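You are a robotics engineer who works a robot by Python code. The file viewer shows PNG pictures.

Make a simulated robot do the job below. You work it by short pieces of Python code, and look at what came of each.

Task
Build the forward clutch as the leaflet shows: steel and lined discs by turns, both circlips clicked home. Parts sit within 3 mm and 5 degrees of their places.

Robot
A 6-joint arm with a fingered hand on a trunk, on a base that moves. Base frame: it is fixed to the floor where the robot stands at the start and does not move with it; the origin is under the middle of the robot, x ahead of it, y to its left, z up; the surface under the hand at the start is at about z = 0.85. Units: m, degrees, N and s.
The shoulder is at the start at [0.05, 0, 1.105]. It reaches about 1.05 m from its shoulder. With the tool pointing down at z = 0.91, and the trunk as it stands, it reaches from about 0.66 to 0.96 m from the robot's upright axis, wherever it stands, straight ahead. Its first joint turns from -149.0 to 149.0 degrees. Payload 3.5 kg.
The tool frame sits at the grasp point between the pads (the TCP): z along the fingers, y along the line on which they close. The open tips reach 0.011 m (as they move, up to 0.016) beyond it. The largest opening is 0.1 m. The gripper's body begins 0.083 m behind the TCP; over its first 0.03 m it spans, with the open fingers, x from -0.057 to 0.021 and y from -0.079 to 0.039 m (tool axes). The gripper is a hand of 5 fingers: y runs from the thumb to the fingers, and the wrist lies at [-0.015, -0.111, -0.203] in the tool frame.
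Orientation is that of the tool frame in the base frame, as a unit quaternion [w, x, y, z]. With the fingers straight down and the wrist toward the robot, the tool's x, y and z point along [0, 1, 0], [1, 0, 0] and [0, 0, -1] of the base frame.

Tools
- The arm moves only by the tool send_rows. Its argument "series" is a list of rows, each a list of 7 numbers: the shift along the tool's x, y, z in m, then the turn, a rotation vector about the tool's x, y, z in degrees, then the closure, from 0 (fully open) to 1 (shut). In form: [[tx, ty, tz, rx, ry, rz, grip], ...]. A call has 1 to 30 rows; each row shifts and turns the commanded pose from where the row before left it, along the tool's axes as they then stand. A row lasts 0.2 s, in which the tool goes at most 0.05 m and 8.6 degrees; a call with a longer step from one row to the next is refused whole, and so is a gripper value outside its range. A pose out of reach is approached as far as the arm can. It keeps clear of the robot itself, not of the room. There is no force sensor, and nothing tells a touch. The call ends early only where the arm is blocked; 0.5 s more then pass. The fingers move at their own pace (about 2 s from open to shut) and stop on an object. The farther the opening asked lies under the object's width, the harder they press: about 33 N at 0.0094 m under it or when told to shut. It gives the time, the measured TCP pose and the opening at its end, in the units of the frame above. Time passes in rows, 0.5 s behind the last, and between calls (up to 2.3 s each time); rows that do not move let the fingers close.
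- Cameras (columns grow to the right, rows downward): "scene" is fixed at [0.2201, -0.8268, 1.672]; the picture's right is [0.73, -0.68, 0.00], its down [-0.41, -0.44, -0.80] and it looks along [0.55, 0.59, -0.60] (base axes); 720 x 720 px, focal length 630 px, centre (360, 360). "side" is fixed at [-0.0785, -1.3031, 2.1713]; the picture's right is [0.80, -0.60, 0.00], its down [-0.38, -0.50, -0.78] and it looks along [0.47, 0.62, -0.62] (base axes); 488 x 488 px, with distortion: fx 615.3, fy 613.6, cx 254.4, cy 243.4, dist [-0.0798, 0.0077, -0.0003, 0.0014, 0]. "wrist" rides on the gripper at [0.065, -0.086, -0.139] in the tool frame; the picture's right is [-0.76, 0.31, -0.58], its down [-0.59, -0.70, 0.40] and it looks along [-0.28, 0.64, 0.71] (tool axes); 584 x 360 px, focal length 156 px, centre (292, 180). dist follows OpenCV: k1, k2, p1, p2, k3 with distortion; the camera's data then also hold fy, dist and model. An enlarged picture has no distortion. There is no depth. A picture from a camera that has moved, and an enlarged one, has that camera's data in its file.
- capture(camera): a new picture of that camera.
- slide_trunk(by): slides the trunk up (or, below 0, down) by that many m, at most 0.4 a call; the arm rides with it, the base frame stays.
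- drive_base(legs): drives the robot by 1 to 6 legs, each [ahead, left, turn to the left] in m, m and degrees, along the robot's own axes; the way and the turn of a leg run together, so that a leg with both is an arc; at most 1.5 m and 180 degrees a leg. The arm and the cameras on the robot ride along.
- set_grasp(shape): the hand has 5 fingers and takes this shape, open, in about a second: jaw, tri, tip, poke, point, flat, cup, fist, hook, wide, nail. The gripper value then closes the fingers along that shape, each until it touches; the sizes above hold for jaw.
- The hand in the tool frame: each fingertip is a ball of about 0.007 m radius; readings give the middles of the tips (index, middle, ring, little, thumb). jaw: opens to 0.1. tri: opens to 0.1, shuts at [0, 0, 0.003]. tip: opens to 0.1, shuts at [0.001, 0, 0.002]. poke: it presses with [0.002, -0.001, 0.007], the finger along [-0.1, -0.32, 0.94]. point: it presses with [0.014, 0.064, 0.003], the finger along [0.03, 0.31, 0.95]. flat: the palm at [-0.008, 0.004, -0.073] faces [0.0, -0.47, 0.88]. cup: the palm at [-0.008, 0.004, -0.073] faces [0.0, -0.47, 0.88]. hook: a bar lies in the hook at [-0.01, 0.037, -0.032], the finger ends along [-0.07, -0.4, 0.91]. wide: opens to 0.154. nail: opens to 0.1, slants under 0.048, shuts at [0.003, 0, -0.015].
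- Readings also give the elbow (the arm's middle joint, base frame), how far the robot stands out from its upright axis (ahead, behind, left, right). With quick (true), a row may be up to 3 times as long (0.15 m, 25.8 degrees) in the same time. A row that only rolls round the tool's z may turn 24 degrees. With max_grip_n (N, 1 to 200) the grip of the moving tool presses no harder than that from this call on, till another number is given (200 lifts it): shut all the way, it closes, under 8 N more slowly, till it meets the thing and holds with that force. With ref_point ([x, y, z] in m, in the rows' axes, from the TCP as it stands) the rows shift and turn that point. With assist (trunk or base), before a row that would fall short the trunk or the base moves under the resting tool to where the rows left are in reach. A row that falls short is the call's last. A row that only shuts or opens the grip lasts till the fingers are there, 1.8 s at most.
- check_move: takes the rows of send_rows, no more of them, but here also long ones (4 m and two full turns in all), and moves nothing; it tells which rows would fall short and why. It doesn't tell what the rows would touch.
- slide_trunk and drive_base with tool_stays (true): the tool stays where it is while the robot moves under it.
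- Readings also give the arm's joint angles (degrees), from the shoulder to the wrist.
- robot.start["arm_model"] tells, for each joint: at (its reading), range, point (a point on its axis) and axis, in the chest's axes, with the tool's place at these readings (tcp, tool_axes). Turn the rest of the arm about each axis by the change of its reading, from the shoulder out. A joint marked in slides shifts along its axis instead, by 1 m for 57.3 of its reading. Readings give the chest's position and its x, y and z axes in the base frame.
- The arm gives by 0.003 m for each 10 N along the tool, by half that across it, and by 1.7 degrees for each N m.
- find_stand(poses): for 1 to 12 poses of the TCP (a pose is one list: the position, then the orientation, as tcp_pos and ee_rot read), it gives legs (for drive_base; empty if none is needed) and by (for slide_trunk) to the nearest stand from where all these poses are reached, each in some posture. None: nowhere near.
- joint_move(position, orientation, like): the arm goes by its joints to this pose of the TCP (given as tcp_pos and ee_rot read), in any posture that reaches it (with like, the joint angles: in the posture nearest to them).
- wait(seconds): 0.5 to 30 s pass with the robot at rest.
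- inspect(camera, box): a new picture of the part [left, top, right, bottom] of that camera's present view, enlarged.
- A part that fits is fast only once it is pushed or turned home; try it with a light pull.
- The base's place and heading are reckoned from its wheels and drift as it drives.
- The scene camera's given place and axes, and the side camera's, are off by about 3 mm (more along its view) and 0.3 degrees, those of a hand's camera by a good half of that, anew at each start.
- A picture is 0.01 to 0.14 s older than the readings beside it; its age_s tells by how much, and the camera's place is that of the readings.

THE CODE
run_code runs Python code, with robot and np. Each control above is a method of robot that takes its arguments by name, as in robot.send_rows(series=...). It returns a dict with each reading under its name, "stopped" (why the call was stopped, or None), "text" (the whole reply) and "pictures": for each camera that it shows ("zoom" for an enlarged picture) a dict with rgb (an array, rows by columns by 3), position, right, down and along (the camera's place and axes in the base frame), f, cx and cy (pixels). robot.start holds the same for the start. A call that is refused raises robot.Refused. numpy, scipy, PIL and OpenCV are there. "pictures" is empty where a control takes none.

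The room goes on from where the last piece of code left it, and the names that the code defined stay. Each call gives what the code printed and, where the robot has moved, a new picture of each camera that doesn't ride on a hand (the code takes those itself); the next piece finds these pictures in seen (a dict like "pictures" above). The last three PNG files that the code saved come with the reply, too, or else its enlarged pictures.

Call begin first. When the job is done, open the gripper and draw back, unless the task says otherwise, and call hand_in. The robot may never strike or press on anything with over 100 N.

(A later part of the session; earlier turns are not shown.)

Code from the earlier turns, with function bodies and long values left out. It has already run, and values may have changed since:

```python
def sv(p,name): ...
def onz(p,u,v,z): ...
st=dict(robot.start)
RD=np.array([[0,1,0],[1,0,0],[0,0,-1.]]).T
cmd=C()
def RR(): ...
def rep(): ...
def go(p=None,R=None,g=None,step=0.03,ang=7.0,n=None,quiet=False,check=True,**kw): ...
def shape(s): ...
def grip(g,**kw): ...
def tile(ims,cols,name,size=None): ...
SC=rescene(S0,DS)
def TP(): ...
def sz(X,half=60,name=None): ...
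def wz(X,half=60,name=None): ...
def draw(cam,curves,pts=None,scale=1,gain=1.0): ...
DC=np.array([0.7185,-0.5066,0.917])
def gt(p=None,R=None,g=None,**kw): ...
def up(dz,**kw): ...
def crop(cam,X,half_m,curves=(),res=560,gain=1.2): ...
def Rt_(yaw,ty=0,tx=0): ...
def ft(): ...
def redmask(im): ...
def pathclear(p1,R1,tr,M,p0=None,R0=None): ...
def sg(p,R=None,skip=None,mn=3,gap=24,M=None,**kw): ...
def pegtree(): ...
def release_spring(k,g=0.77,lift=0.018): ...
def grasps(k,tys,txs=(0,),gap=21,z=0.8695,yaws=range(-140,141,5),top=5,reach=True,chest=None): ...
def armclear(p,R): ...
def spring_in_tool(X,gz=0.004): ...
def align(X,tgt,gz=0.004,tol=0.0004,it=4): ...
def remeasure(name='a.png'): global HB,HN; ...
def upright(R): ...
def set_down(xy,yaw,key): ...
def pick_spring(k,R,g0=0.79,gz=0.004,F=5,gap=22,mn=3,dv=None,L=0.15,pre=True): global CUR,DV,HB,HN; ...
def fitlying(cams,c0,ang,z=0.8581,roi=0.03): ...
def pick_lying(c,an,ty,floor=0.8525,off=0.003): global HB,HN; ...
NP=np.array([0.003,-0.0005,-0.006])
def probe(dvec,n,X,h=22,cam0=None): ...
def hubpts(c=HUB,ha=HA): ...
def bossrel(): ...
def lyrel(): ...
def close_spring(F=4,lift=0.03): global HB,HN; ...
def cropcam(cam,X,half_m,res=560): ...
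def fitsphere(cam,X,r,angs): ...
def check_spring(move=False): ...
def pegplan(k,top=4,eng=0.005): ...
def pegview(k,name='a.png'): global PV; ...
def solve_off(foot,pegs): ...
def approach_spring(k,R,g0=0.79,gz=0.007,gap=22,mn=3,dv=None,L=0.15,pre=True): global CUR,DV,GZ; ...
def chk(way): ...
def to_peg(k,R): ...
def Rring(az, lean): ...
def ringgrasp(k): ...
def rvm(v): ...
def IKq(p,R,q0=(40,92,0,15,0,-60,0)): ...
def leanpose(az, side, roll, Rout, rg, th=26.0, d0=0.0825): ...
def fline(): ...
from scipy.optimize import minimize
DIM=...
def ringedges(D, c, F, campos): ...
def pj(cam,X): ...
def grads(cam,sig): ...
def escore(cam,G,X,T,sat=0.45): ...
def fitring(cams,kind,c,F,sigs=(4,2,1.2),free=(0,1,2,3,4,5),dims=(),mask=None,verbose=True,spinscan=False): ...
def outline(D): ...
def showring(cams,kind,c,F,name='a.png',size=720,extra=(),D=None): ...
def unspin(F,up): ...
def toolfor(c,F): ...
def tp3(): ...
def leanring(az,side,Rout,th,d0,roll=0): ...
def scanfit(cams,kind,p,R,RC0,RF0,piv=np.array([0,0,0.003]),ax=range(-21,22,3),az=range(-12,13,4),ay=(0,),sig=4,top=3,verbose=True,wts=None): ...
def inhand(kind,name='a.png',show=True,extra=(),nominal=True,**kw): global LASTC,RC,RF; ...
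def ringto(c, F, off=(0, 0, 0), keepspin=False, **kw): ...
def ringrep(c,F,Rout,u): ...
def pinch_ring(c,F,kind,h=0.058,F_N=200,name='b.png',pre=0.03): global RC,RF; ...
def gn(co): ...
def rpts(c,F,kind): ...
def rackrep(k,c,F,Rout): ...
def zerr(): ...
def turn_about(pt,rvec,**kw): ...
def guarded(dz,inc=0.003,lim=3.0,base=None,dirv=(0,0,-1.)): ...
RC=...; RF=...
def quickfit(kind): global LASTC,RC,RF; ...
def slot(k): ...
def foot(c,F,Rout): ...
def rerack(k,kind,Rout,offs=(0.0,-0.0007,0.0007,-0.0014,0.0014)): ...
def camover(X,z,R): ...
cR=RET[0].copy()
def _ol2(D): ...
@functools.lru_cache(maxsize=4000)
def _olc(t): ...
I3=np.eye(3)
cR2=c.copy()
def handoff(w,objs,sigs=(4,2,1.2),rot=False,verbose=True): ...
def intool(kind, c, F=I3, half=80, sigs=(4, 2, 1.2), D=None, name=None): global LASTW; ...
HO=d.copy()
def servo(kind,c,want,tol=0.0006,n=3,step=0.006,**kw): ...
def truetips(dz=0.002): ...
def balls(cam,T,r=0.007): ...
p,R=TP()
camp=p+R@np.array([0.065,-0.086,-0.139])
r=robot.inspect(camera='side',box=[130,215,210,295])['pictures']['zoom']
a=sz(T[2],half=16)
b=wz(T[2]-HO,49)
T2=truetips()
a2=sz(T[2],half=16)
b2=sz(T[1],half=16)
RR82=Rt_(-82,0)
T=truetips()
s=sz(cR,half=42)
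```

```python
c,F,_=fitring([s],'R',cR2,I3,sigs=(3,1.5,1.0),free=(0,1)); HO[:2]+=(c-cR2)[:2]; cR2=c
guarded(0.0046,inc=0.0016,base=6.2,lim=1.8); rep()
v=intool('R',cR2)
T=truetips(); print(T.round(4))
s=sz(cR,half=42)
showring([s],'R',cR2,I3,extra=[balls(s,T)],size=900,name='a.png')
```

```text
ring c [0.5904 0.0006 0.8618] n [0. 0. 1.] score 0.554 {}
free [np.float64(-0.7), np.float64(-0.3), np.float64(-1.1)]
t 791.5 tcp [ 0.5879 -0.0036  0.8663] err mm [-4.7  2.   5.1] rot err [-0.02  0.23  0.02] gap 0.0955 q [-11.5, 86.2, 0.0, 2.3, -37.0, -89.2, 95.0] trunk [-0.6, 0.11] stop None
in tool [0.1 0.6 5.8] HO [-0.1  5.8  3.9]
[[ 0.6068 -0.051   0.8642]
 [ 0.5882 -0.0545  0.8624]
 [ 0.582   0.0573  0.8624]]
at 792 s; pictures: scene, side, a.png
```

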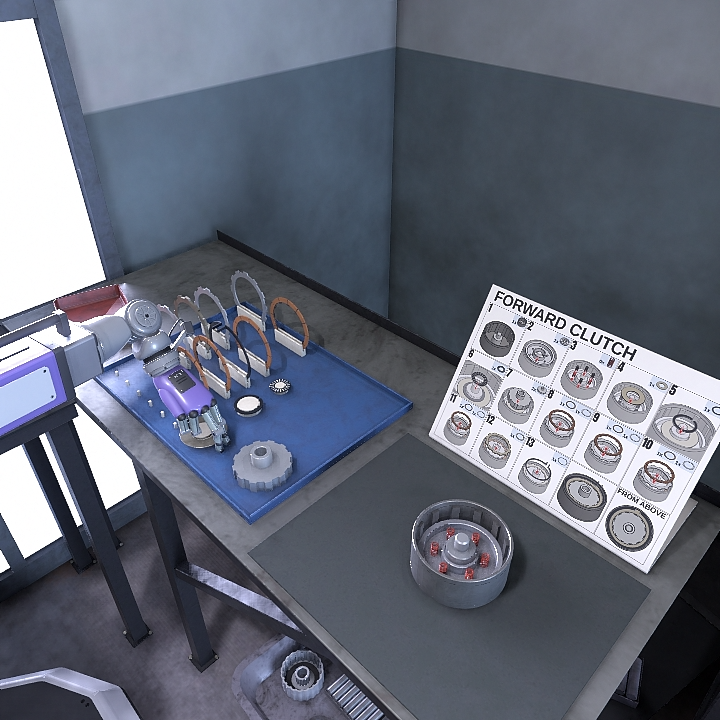

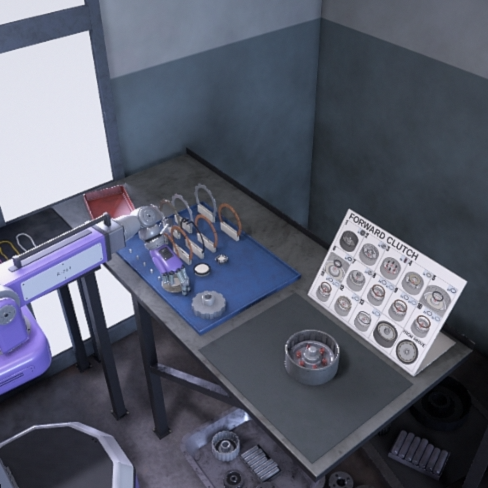

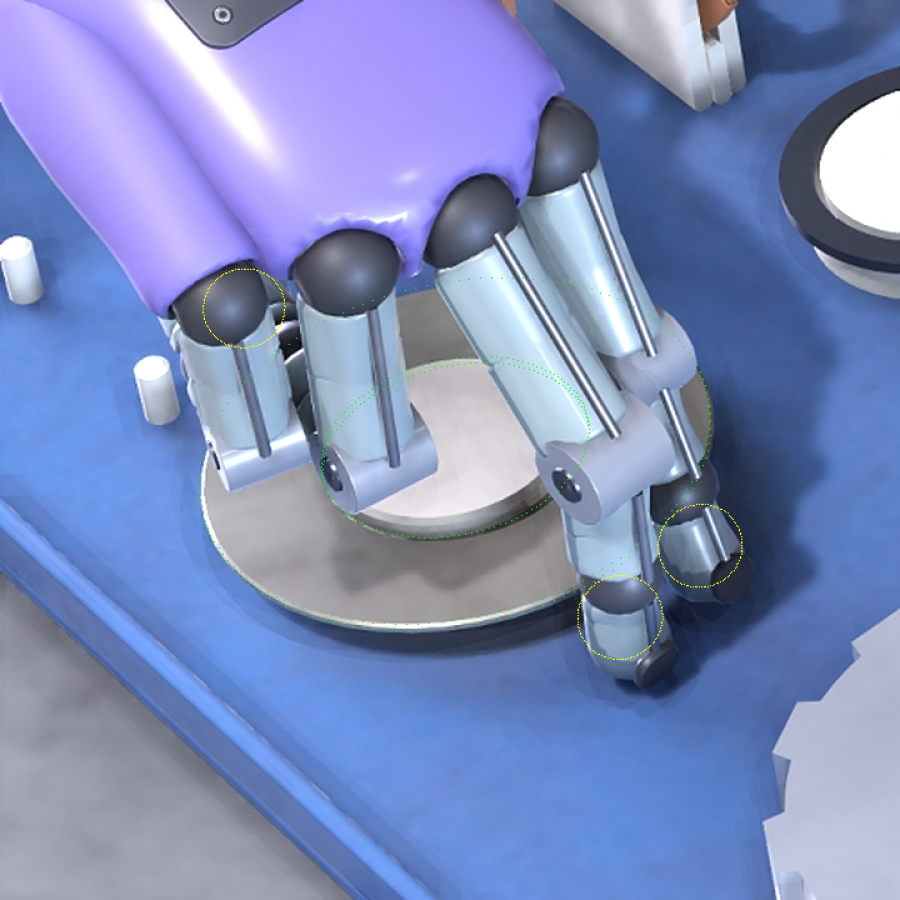

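```python
up(0.0005,n=1,quiet=True)
grip(0.12,max_grip_n=12); print(tp3(),st['finger_gap'])
grip(0.25); print(tp3(),st['finger_gap']); rep()
a=sz(cR,half=42); b=wz(cR,80)
up(0.008,step=0.002); print(tp3(),st['finger_gap'])
a2=sz(cR,half=42); b2=wz(cR,80)
tile([a['rgb'],b['rgb'],a2['rgb'],b2['rgb']],2,'a.png',size=720)
```

```text
[[8.5, 50.2, 1.7], [-8.7, 50.7, 3.8], [-0.6, -52.3, 3.4]] 0.0894
[[9.1, 44.4, 2.5], [-9.1, 45.5, 4.0], [-1.0, -49.7, 2.6]] 0.0809
t 794.5 tcp [ 0.5888 -0.0041  0.8677] err mm [-3.8  1.5  6. ] rot err [-0.13  0.22  0.02] gap 0.0809 q [-11.5, 86.3, 0.0, 2.3, -37.0, -89.3, 94.9] trunk [-0.6, 0.11] stop None
t 795.7 tcp [ 0.5902 -0.0045  0.8749] err mm [-2.4  1.1  5.2] rot err [-0.02  0.23  0.02] gap 0.0805 q [-11.4, 87.1, 0.0, 2.4, -37.0, -89.9, 94.4] trunk [-0.6, 0.11] stop None
[[9.1, 44.4, 2.5], [-9.9, 43.8, 3.8], [-1.0, -49.7, 2.6]] 0.0805
at 796 s; pictures: scene, side, a.png
```

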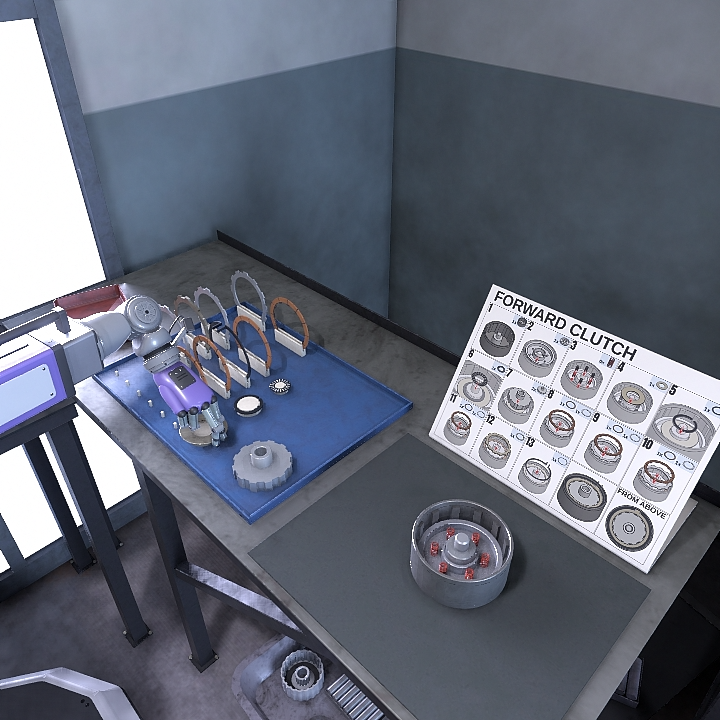

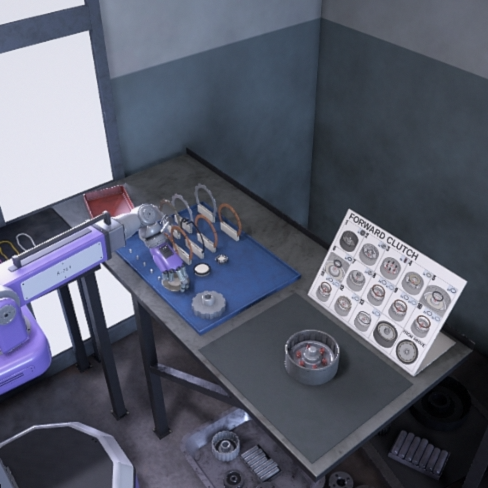

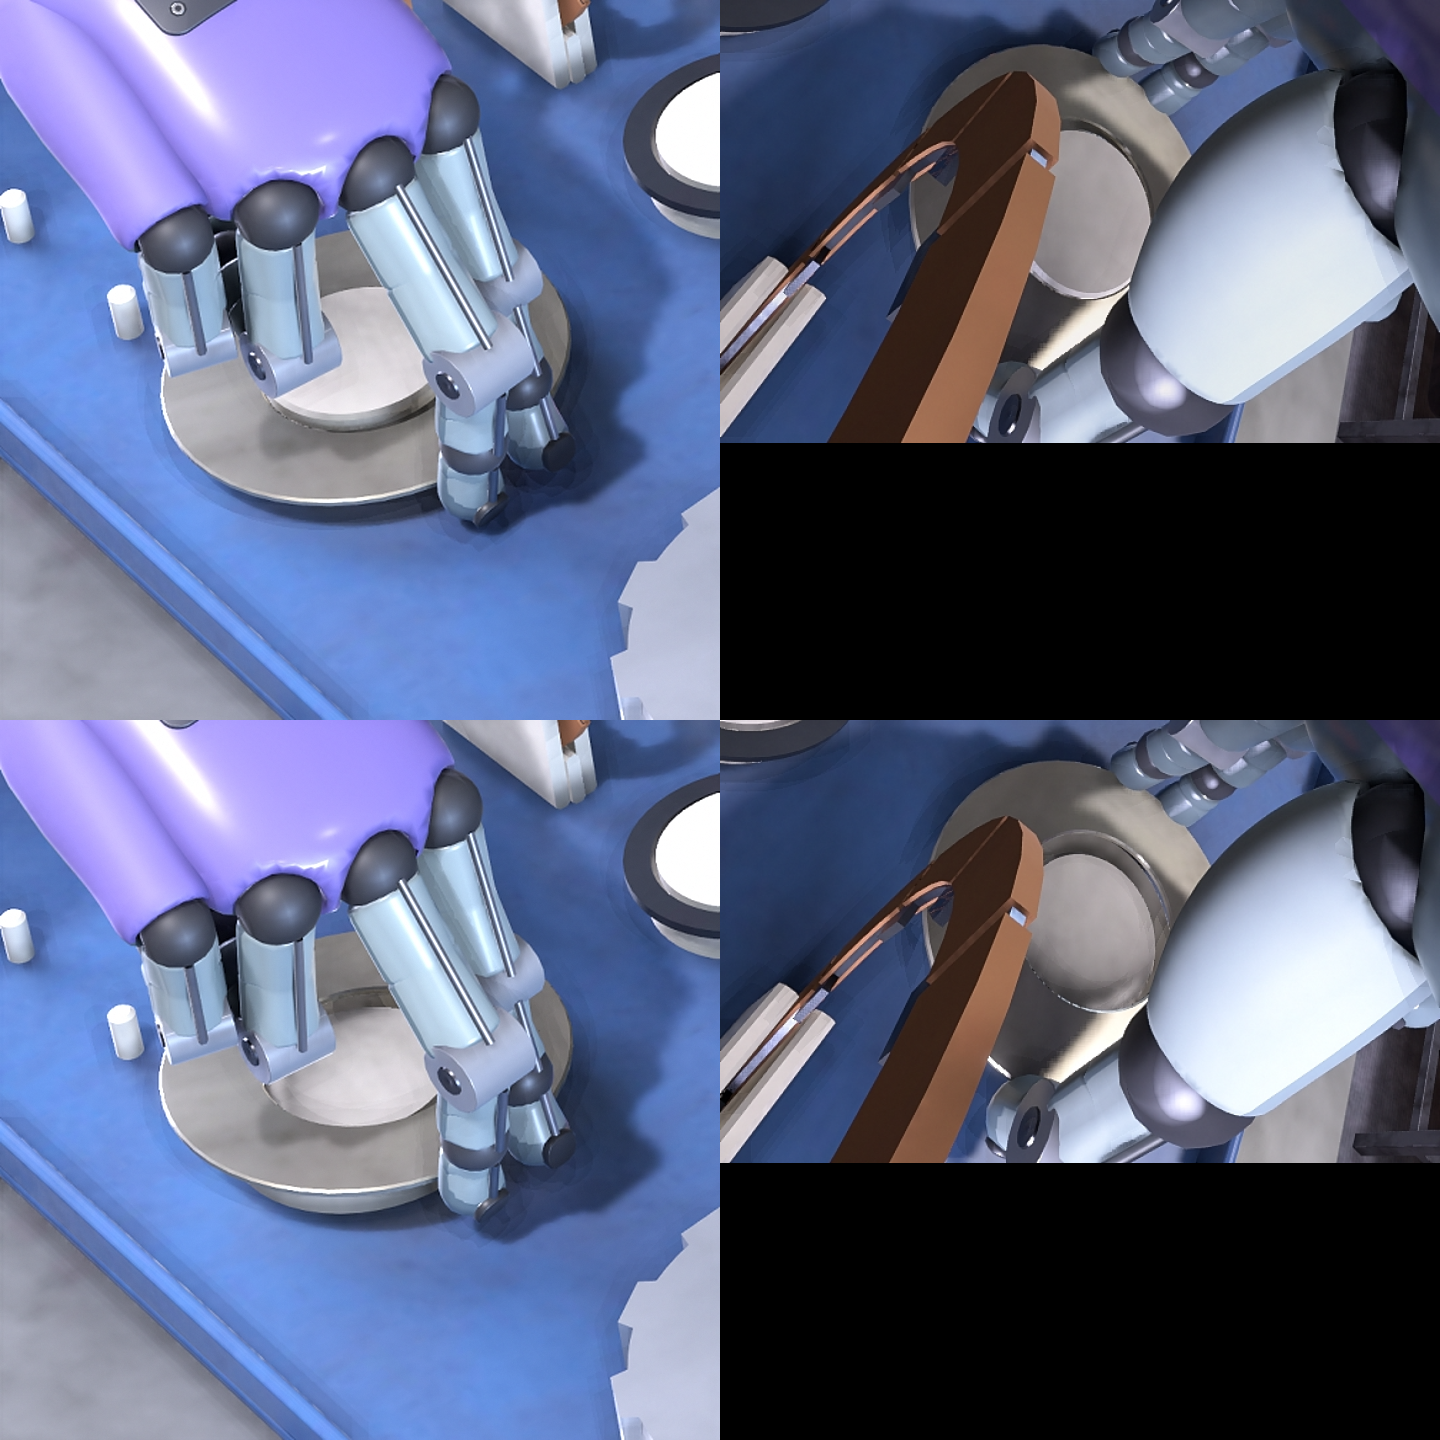

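```python
up(0.05,step=0.01,quiet=True)
go(np.array([0.63,-0.16,0.97]),RR82,step=0.02,quiet=True)
DCz=lambda z: np.array([DC[0],DC[1],z])
sD=sz(DCz(0.895),half=58)
def cedges(c,circles,step=3.):
    a=np.radians(np.arange(0,360,step)); e=np.c_[np.cos(a),np.sin(a),0*a]; t=np.c_[-np.sin(a),np.cos(a),0*a]
    return np.vstack([np.array([c[0],c[1],z])+r*e for r,z in circles]),np.vstack([t for _ in circles])
G=grads(sD,1.0)
for nm,r0,z0 in (('rim outer',0.073,0.917),('rim inner',0.0685,0.917),('post',0.0215,0.898),('pin',0.009,0.918)):
    out=[]
    for dr in np.arange(-0.0025,0.0016,0.00025):
        for dz in np.arange(-0.003,0.0021,0.00025):
            out.append((round(float(escore(sD,G,*cedges(DC,[(r0+dr,z0+dz)]))),3),round((r0+dr)*1000,2),round(z0+dz,5)))
    out.sort(reverse=True); print(nm,out[:6])
sv(sD,'a.png')
```

```text
rim outer [(0.977, np.float64(72.5), np.float64(0.91675)), (0.975, np.float64(72.5), np.float64(0.917)), (0.974, np.float64(72.75), np.float64(0.91675)), (0.961, np.float64(72.75), np.float64(0.917)), (0.958, np.float64(72.5), np.float64(0.9165)), (0.95, np.float64(72.5), np.float64(0.91725))]
rim inner [(0.912, np.float64(68.0), np.float64(0.9165)), (0.904, np.float64(68.0), np.float64(0.91675)), (0.89, np.float64(68.0), np.float64(0.917)), (0.882, np.float64(68.0), np.float64(0.91625)), (0.881, np.float64(68.25), np.float64(0.91675)), (0.869, np.float64(68.25), np.float64(0.9165))]
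post [(0.781, np.float64(22.0), np.float64(0.89625)), (0.78, np.float64(22.0), np.float64(0.8965)), (0.772, np.float64(22.0), np.float64(0.896)), (0.765, np.float64(22.0), np.float64(0.89675)), (0.761, np.float64(22.25), np.float64(0.8965)), (0.746, np.float64(22.25), np.float64(0.89625))]
pin [(0.885, np.float64(10.5), np.float64(0.9155)), (0.884, np.float64(10.5), np.float64(0.91575)), (0.859, np.float64(10.25), np.float64(0.91575)), (0.842, np.float64(10.25), np.float64(0.9155)), (0.84, np.float64(10.5), np.float64(0.916)), (0.835, np.float64(10.5), np.float64(0.91525))]
at 799 s; pictures: scene, side, a.png
```

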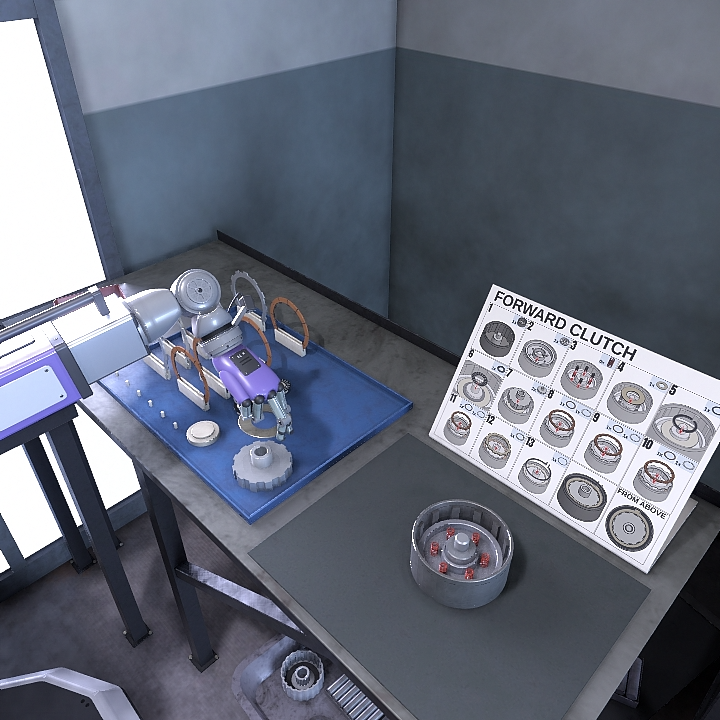

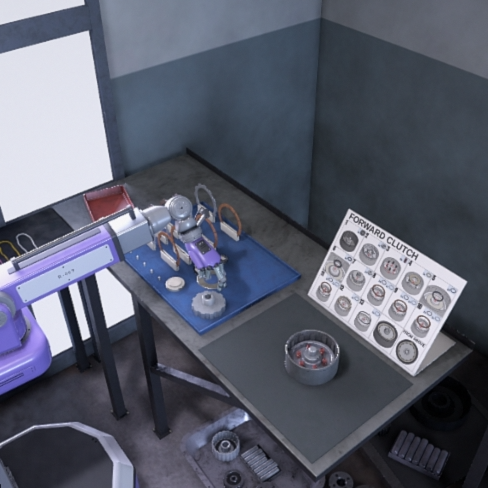

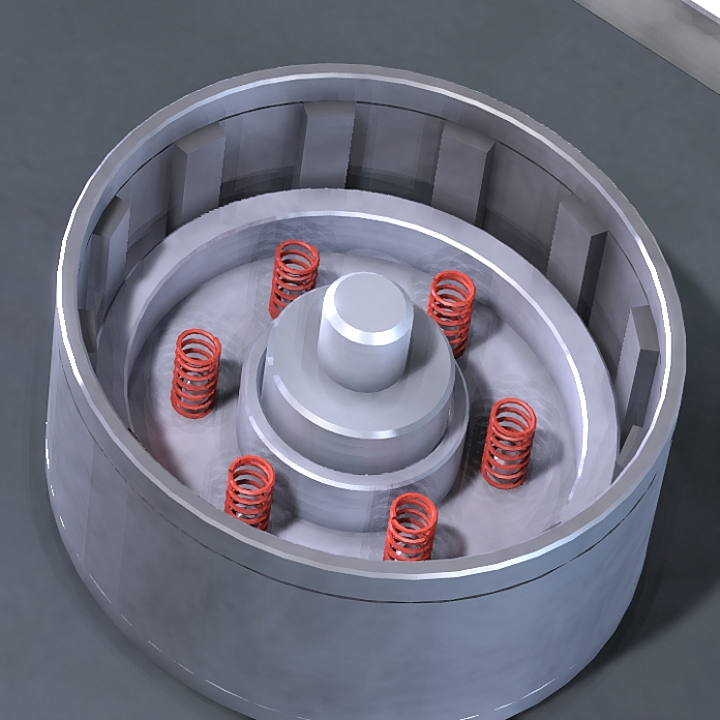

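```python
DRC=[(0.0726,0.9168),(0.068,0.9166),(0.022,0.8964),(0.0104,0.9156),(0.0085,0.9177)]
def shiftcam(w,d):
    w_=dict(w); w_['position']=np.array(w['position'])+d; return w_
def drumoff(w,circles=None,sigs=(4,2,1.2),verbose=True,search=True):
    X,T=cedges(DC,circles or DRC,2.); x=HO*1000
    if search:
        G=grads(w,3); cand=[(escore(w,G,X-(x+np.array(d))*1e-3,T),d) for d in [(i,j,k) for i in range(-6,7,2) for j in range(-6,7,2) for k in range(-4,5,2)]]
        x=x+np.array(max(cand)[1]); sigs=sigs[1:]
    for sig in sigs:
        G=grads(w,sig)
        r=minimize(lambda d:-escore(w,G,X-d*1e-3,T),x,method='Nelder-Mead',options=dict(initial_simplex=np.vstack([x,x+np.eye(3)*sig*0.35]),xatol=0.03,fatol=1e-4)); x=r.x
    HO[:]=x*1e-3
    if verbose: print('HO',x.round(1),'score %.3f'%-r.fun)
    return shiftcam(w,HO)
def flatfit(kind,half=45,whalf=105,name='a.png',circles=None,free=(0,1,2,3,4),sigs=(4,2,1.2),usescene=True,search=True):
    global RC,RF
    p,R=TP(); w=wz(p+R@RC,whalf); w=drumoff(w,circles,search=search); p=p+HO
    c=p+R@RC; s=sz(c,half=half); cams=[s,w] if usescene else [w]
    c,F,_=fitring(cams,kind,c,R@RF,sigs=sigs,free=free)
    RC=R.T@(c-p); RF=R.T@F
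    print(' off centre %.1f %.1f z %.4f tilt %.1f %.1f | in tool'%((c[0]-DC[0])*1000,(c[1]-DC[1])*1000,c[2],np.degrees(F[0,2]),np.degrees(F[1,2])),(RC*1000).round(1),RF[:,2].round(3))
    showring([s,w],kind,c,F,name=name,size=850,extra=[cedges(DC,circles or DRC,4.)[0]])
    return c,F
RC=np.array([0,-0.0025,0.004]); RF=RD.T@np.eye(3); HO=np.array([-0.001,0.001,0.001])
R28=Rt_(-28,0); RF=R28.T
go(np.array([0.70,-0.42,0.97]),R28,step=0.02,quiet=True)
gt(DCz(0.932)-R28@RC,R28,step=0.012)
c,F=flatfit('R')
```

```text
t 805.7 tcp [ 0.7158 -0.5088  0.9411] err mm [-4.8 -1.7  6.4] rot err [ 0.04  0.16 -0.25] gap 0.0744 q [39.9, 93.1, 0.0, 14.4, 8.2, -57.0, -13.8] trunk [-0.6, 0.11] stop None
HO [-2.2  0.9  0.9] score 0.777
ring c [ 0.7124 -0.5065  0.9341] n [-0.005 -0.071  0.997] score 0.443 {}
 off centre -6.1 0.1 z 0.9341 tilt -0.3 -4.1 | in tool [-1.2 -3.5  4.7] [-0.066  0.028 -0.997]
at 806 s; pictures: scene, side, a.png
```

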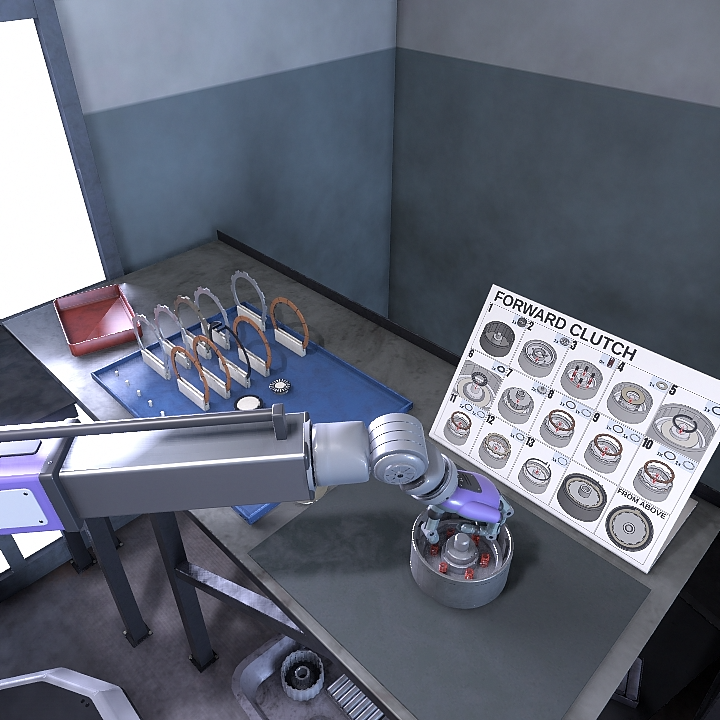

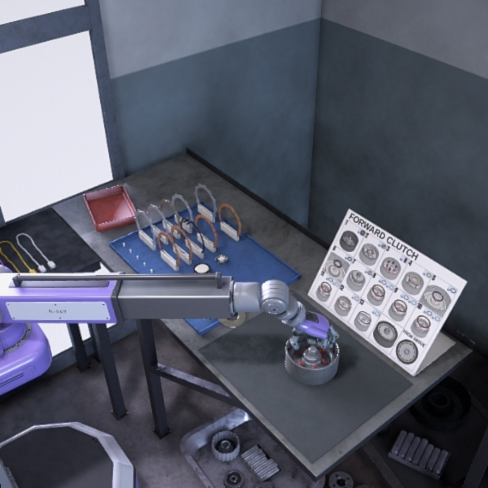

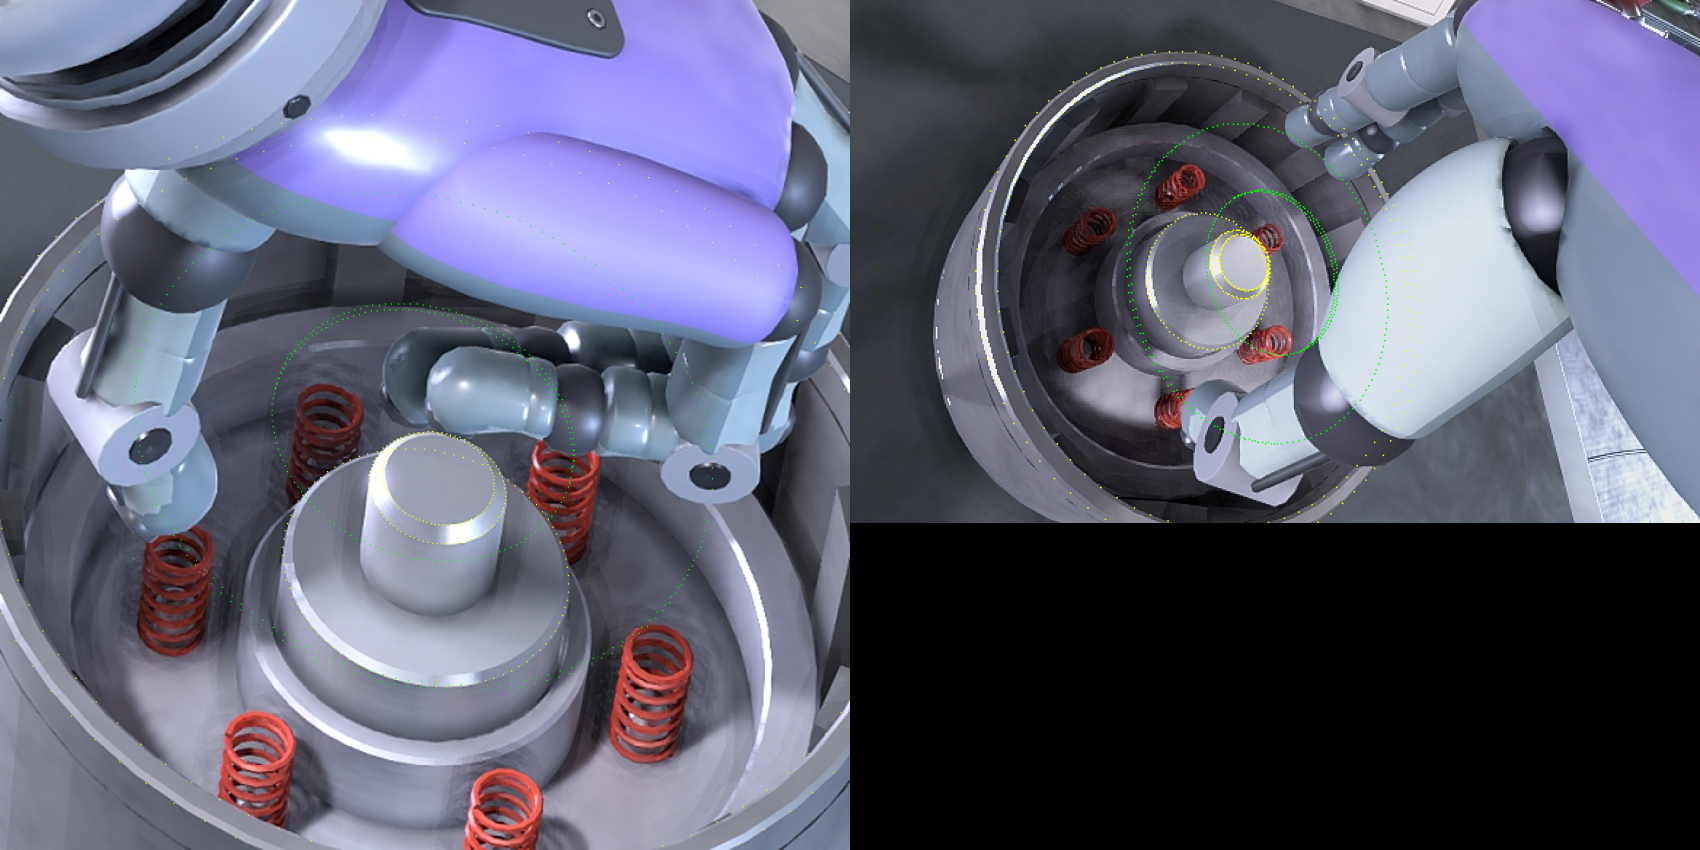

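```python
up(0.05,quiet=True)
go(np.array([0.66,-0.58,1.0]),Rt_(-60,0),quiet=True)
go(np.array([0.60,-0.66,0.98]),Rt_(-60,0))
X=onz(SC,305,490,0.86); print(X)
a=sz(X,half=70); r=robot.inspect(camera='side',box=[180,265,280,365])['pictures']['zoom']
tile([a['rgb'],r['rgb']],2,'a.png',size=800)
```

```text
t 809.4 tcp [ 0.5965 -0.6609  0.9875] err mm [-3.5 -0.9  7.5] rot err [ 0.17 -0.19  0.02] gap 0.0744 q [50.2, 96.6, 0.0, 15.4, -6.6, -60.1, 11.3] trunk [-0.6, 0.11] stop None
[ 0.6386 -0.2391  0.86  ]
at 809 s; pictures: scene, side, a.png
```

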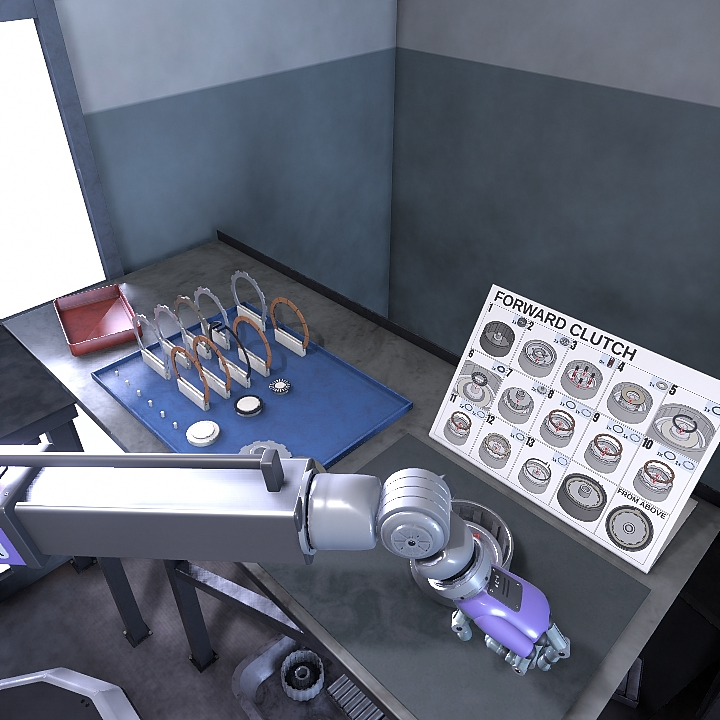

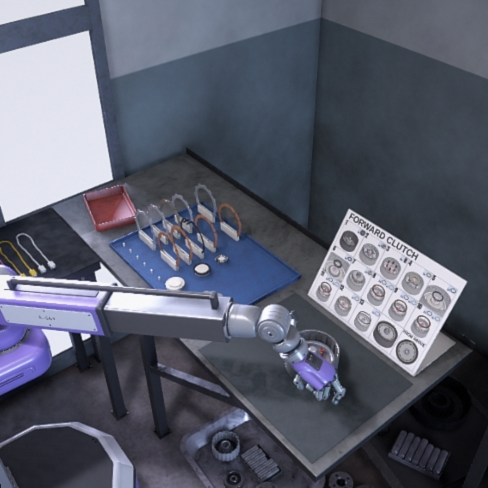

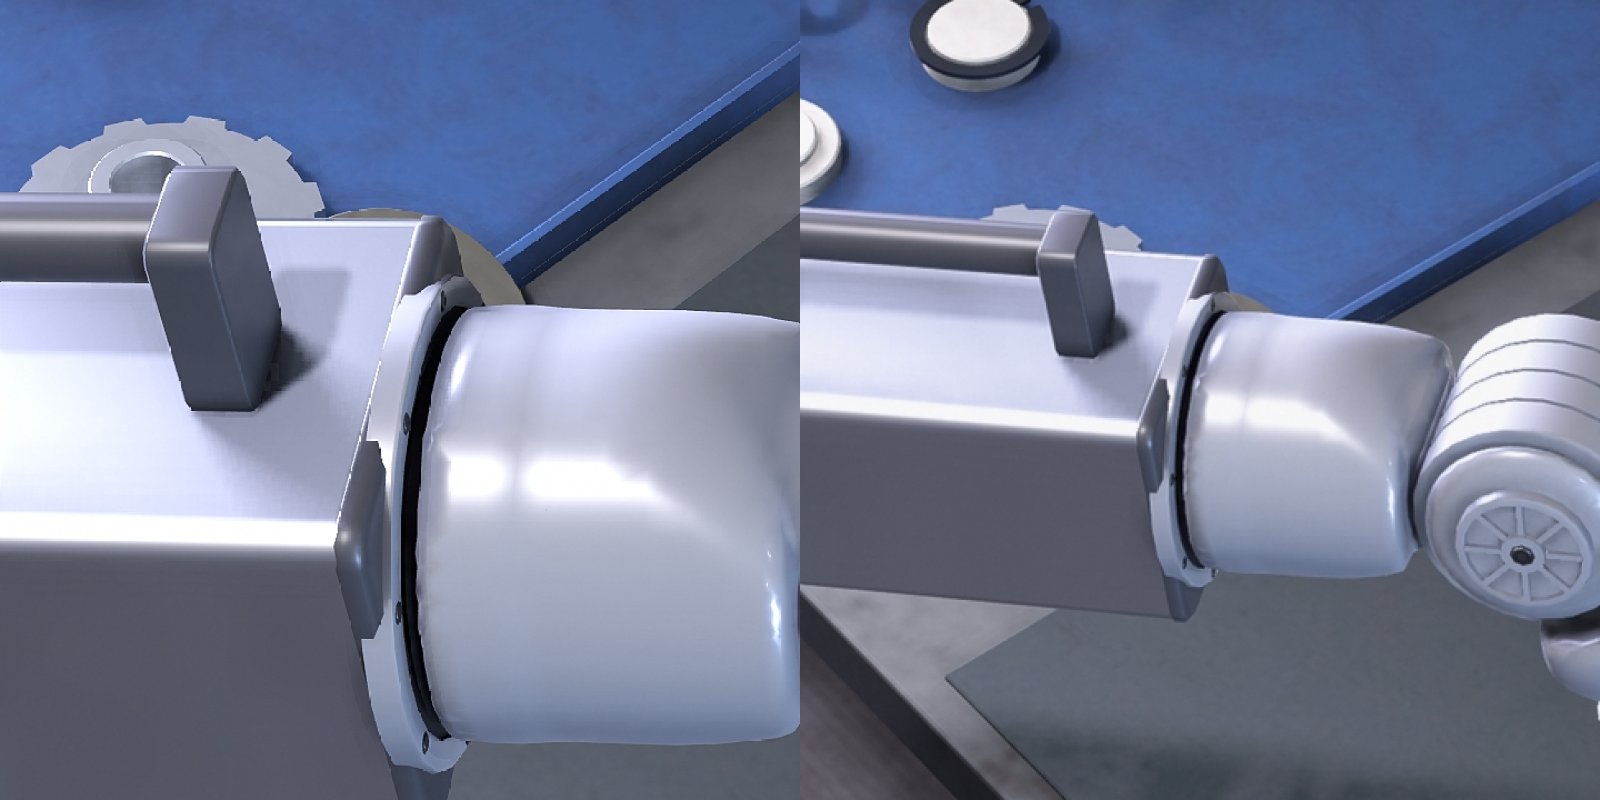

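```python
go(np.array([0.68,-0.50,1.02]),Rt_(-30,0),quiet=True)
go(np.array([0.74,-0.22,1.02]),Rt_(0,0))
X=np.array([0.64,-0.23,0.862])
a=sz(X,half=55); w=wz(X,90)
r=robot.inspect(camera='side',box=[185,275,265,355])['pictures']['zoom']
tile([a['rgb'],w['rgb'],r['rgb']],3,'a.png',size=700)
```

```text
t 814.1 tcp [ 0.7358 -0.2186  1.0253] err mm [-4.2  1.4  5.3] rot err [-0.08 -0.24 -0.16] gap 0.0744 q [22.2, 101.3, 0.0, 8.7, 14.2, -66.9, -23.5] trunk [-0.6, 0.11] stop None
at 814 s; pictures: scene, side
```

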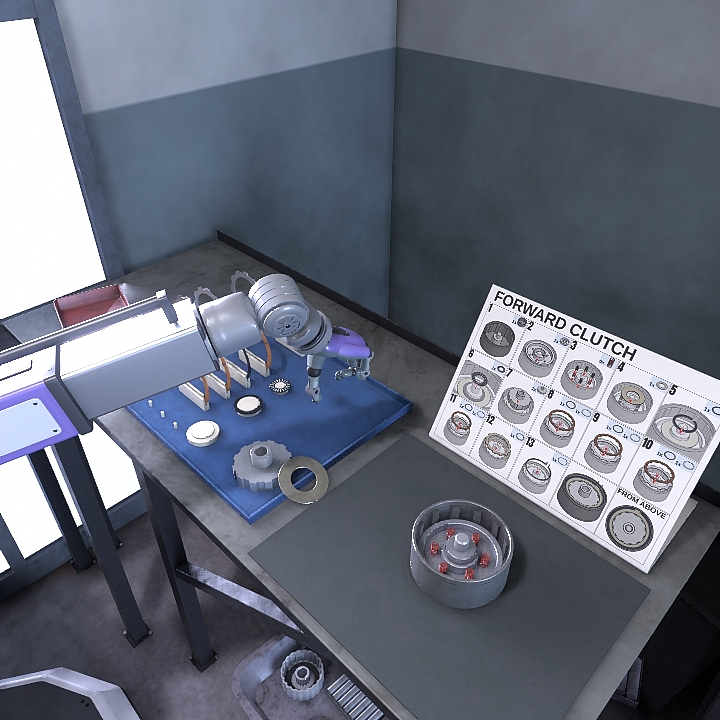

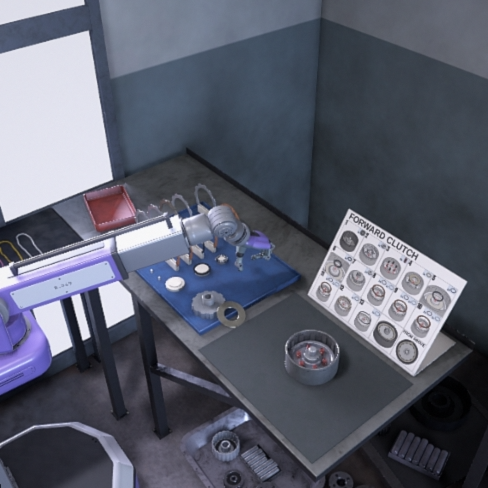

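```python
X=onz(SC,303,480,0.869); print(X)
a=sz(X,half=45); w=wz(X,70); w=shiftcam(w,np.array([-0.002,0.001,0.001]))
best=None
G=[grads(k,5) for k in (a,w)]
for z in np.arange(0.860,0.881,0.003):
    c=onz(SC,303.5,480,z)
    for t in range(10,50,4):
        for az in range(-20,21,10):
            F=rvm([0,0,az])@rvm([t,0,0])
            s=sum(escore(k,g,*ringedges(DIM['R'],c,F,np.array(k['position']))) for k,g in zip((a,w),G))
            if best is None or s>best[0]: best=(s,c,F)
c,F,_=fitring([a,w],'R',best[1],best[2],sigs=(4,2,1.2),free=(0,1,2,3,4))
print('tilt',np.degrees(np.arccos(F[2,2])))
cRt,FRt=c,F
upv=unspin(F,np.array([0,0,1.]))[:,0]; print('low',c-upv*0.0435,'high',c+upv*0.0435)
showring([a,w],'R',c,F,name='d.png',size=900)
```

```text
[ 0.6454 -0.2261  0.869 ]
ring c [ 0.6495 -0.2232  0.8648] n [ 0.018 -0.379  0.925] score 0.937 {}
tilt 22.28200404200312
low [ 0.6514 -0.2634  0.8484] high [ 0.6476 -0.183   0.8813]
at 814 s; pictures: d.png
```

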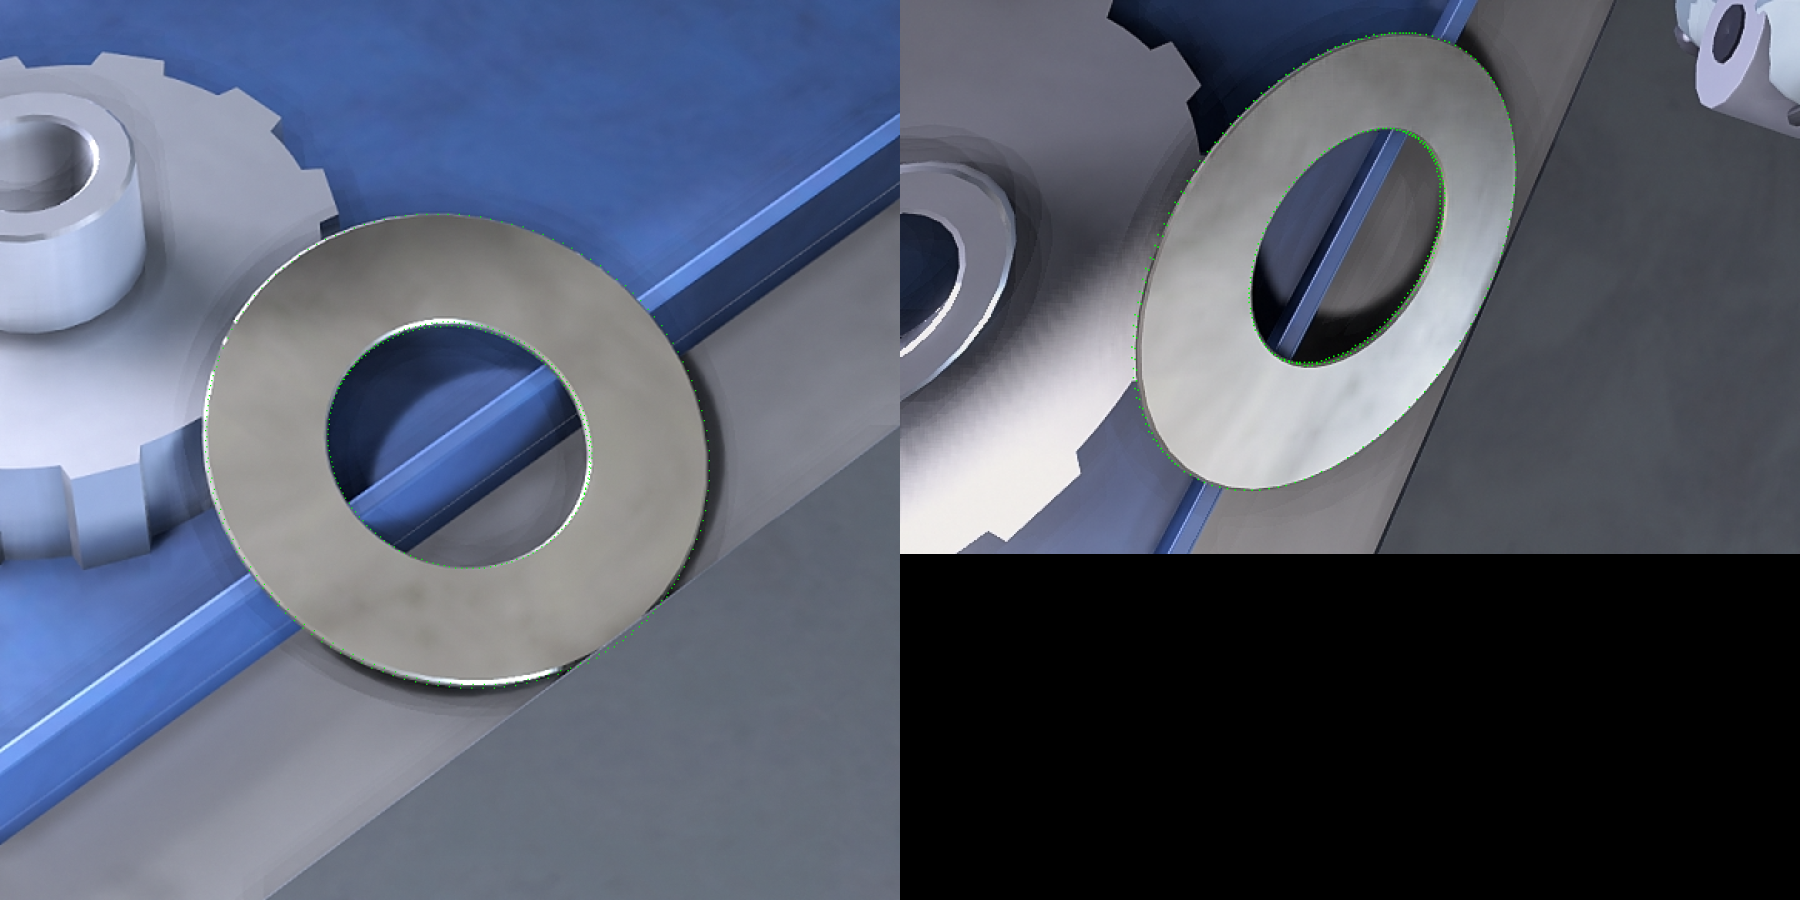

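```python
print(NP if 'NP' in globals() else None)
go(np.array([0.76,-0.22,0.96]),Rt_(-43,0),quiet=True)
shape('nail'); ims=[]
for g in (0.55,0.68,0.78,0.86):
    grip(g,max_grip_n=15); p,R=TP(); print(g,st['finger_gap'],np.round(np.array(st['fingertips'])[[0,4]]*1000,1).tolist())
    X=p+R@[0,0,-0.008]; s=sz(X,half=24)
    grid=np.array([p+[-0.002,0.001,0.001]+R@[0,y,z] for y in np.arange(-0.03,0.031,0.005) for z in np.arange(-0.02,0.006,0.005)])
    ims.append(draw(s,[],pts=None) if False else crop(s,X,0.04,[grid],res=640))
tile(ims,2,'d.png')
```

```text
[ 0.003  -0.0005 -0.006 ]
0.55 0.0446 [[2.2, 28.9, -13.4], [0.7, -30.0, -13.1]]
0.68 0.0317 [[1.9, 22.9, -14.3], [2.6, -23.8, -15.4]]
0.78 0.0226 [[2.2, 18.2, -14.3], [1.7, -18.6, -14.4]]
0.86 0.0139 [[3.9, 15.0, -13.9], [2.0, -15.2, -14.8]]
at 823 s; pictures: scene, side, d.png
```

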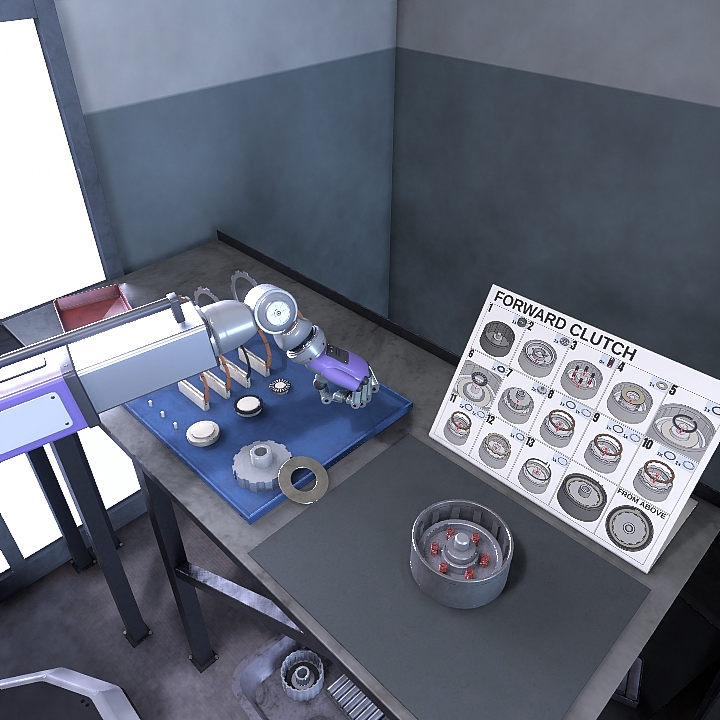

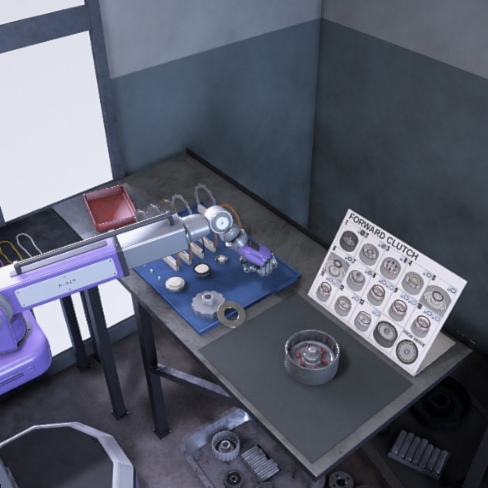

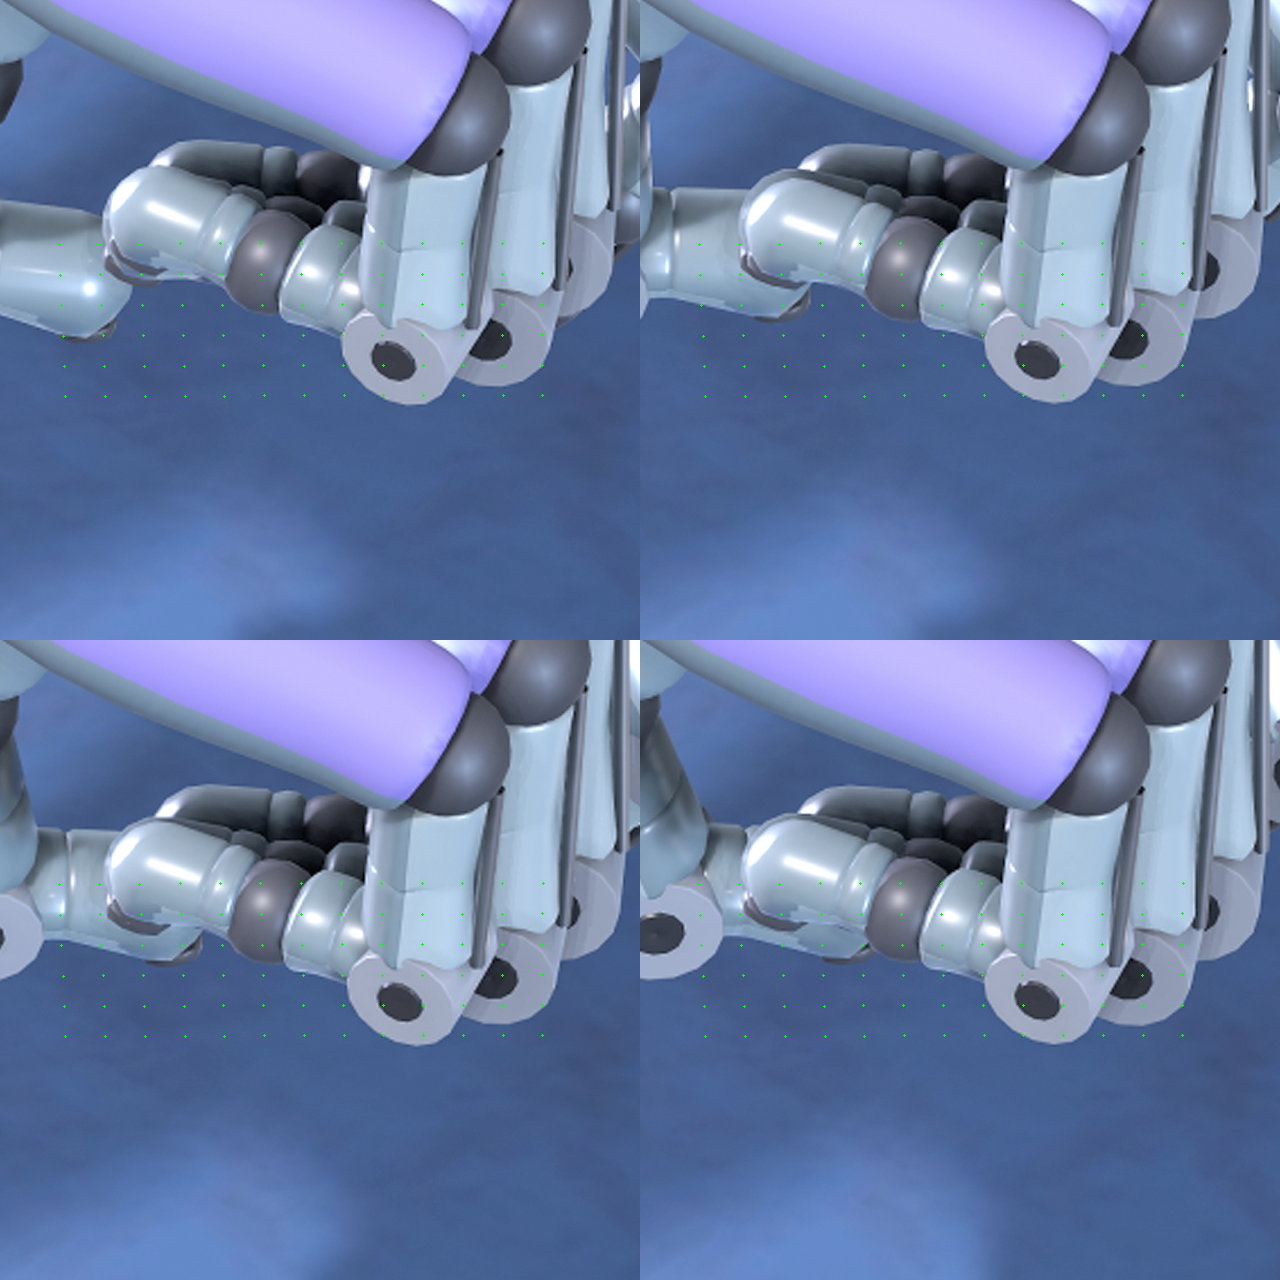

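```python
n_=FRt[:,2]; ex_=np.array([1.,0,0]); ex_-=n_*(ex_@n_); ex_/=np.linalg.norm(ex_); ey_=np.cross(n_,ex_)
ph=np.radians(50); er=np.cos(ph)*ex_+np.sin(ph)*ey_
RN_=np.c_[np.cross(er,-n_),er,-n_]; print(np.linalg.det(RN_))
WANT=np.array([0.0025,-0.0005-0.0331,-0.0085])   # retainer centre in the tool frame
pN=cRt-RN_@WANT; print(pN,IKq(pN,RN_,(25,90,0,8,30,-70,-70)))
grip(0.68,max_grip_n=15)
go(np.array([0.72,-0.22,0.97]),Rt_(10,0),quiet=True)
gt(pN+n_*0.07,RN_,quiet=True); gt(pN+n_*0.03,RN_,step=0.012)
HO=np.array([-0.002,0.001,0.001])
v=intool('R',cRt,FRt)
s=sz(cRt,half=50)
showring([s,LASTW],'R',cRt,FRt,name='d.png',size=850)
```

```text
0.9999999999999998
[ 0.6728 -0.1974  0.8657] [ 32.5  82.8   0.   11.3  54.8 -90.4 -80.9]
would fall short: row 6, 7 (row 6: the arm would meet the robot's body; short by 0.004 m and 3.0 degrees; no clear posture reaches the last pose from here; it does with the base -0.141 m ahead and -0.141 to the left; it does with the tool turned by [1.0, -14.0, -6.0] degrees about the base axes; with assist the robot looks for a place from which the rows are in reach)
fingertips at the last pose, as now bent (base frame): [[0.683, -0.211, 0.954], [0.67, -0.249, 0.96], [0.678, -0.266, 0.962], [0.686, -0.273, 0.968], [0.652, -0.245, 0.943]]
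Traceback (most recent call last):
  File "code192", line 8, in <module>
    gt(pN+n_*0.07,RN_,quiet=True); gt(pN+n_*0.03,RN_,step=0.012)
    ~~^^^^^^^^^^^^^^^^^^^^^^^^^^^
  File "code30", line 4, in gt
    return go(None if p is None else np.asarray(p,float)-BIAS,R,g,**kw)
  File "code8", line 29, in go
    if 'every row is in reach' not in t: print(t); raise RuntimeError('reach')
                                                   ^^^^^^^^^^^^^^^^^^^^^^^^^^^
RuntimeError: reach
at 826 s; pictures: scene, side
```

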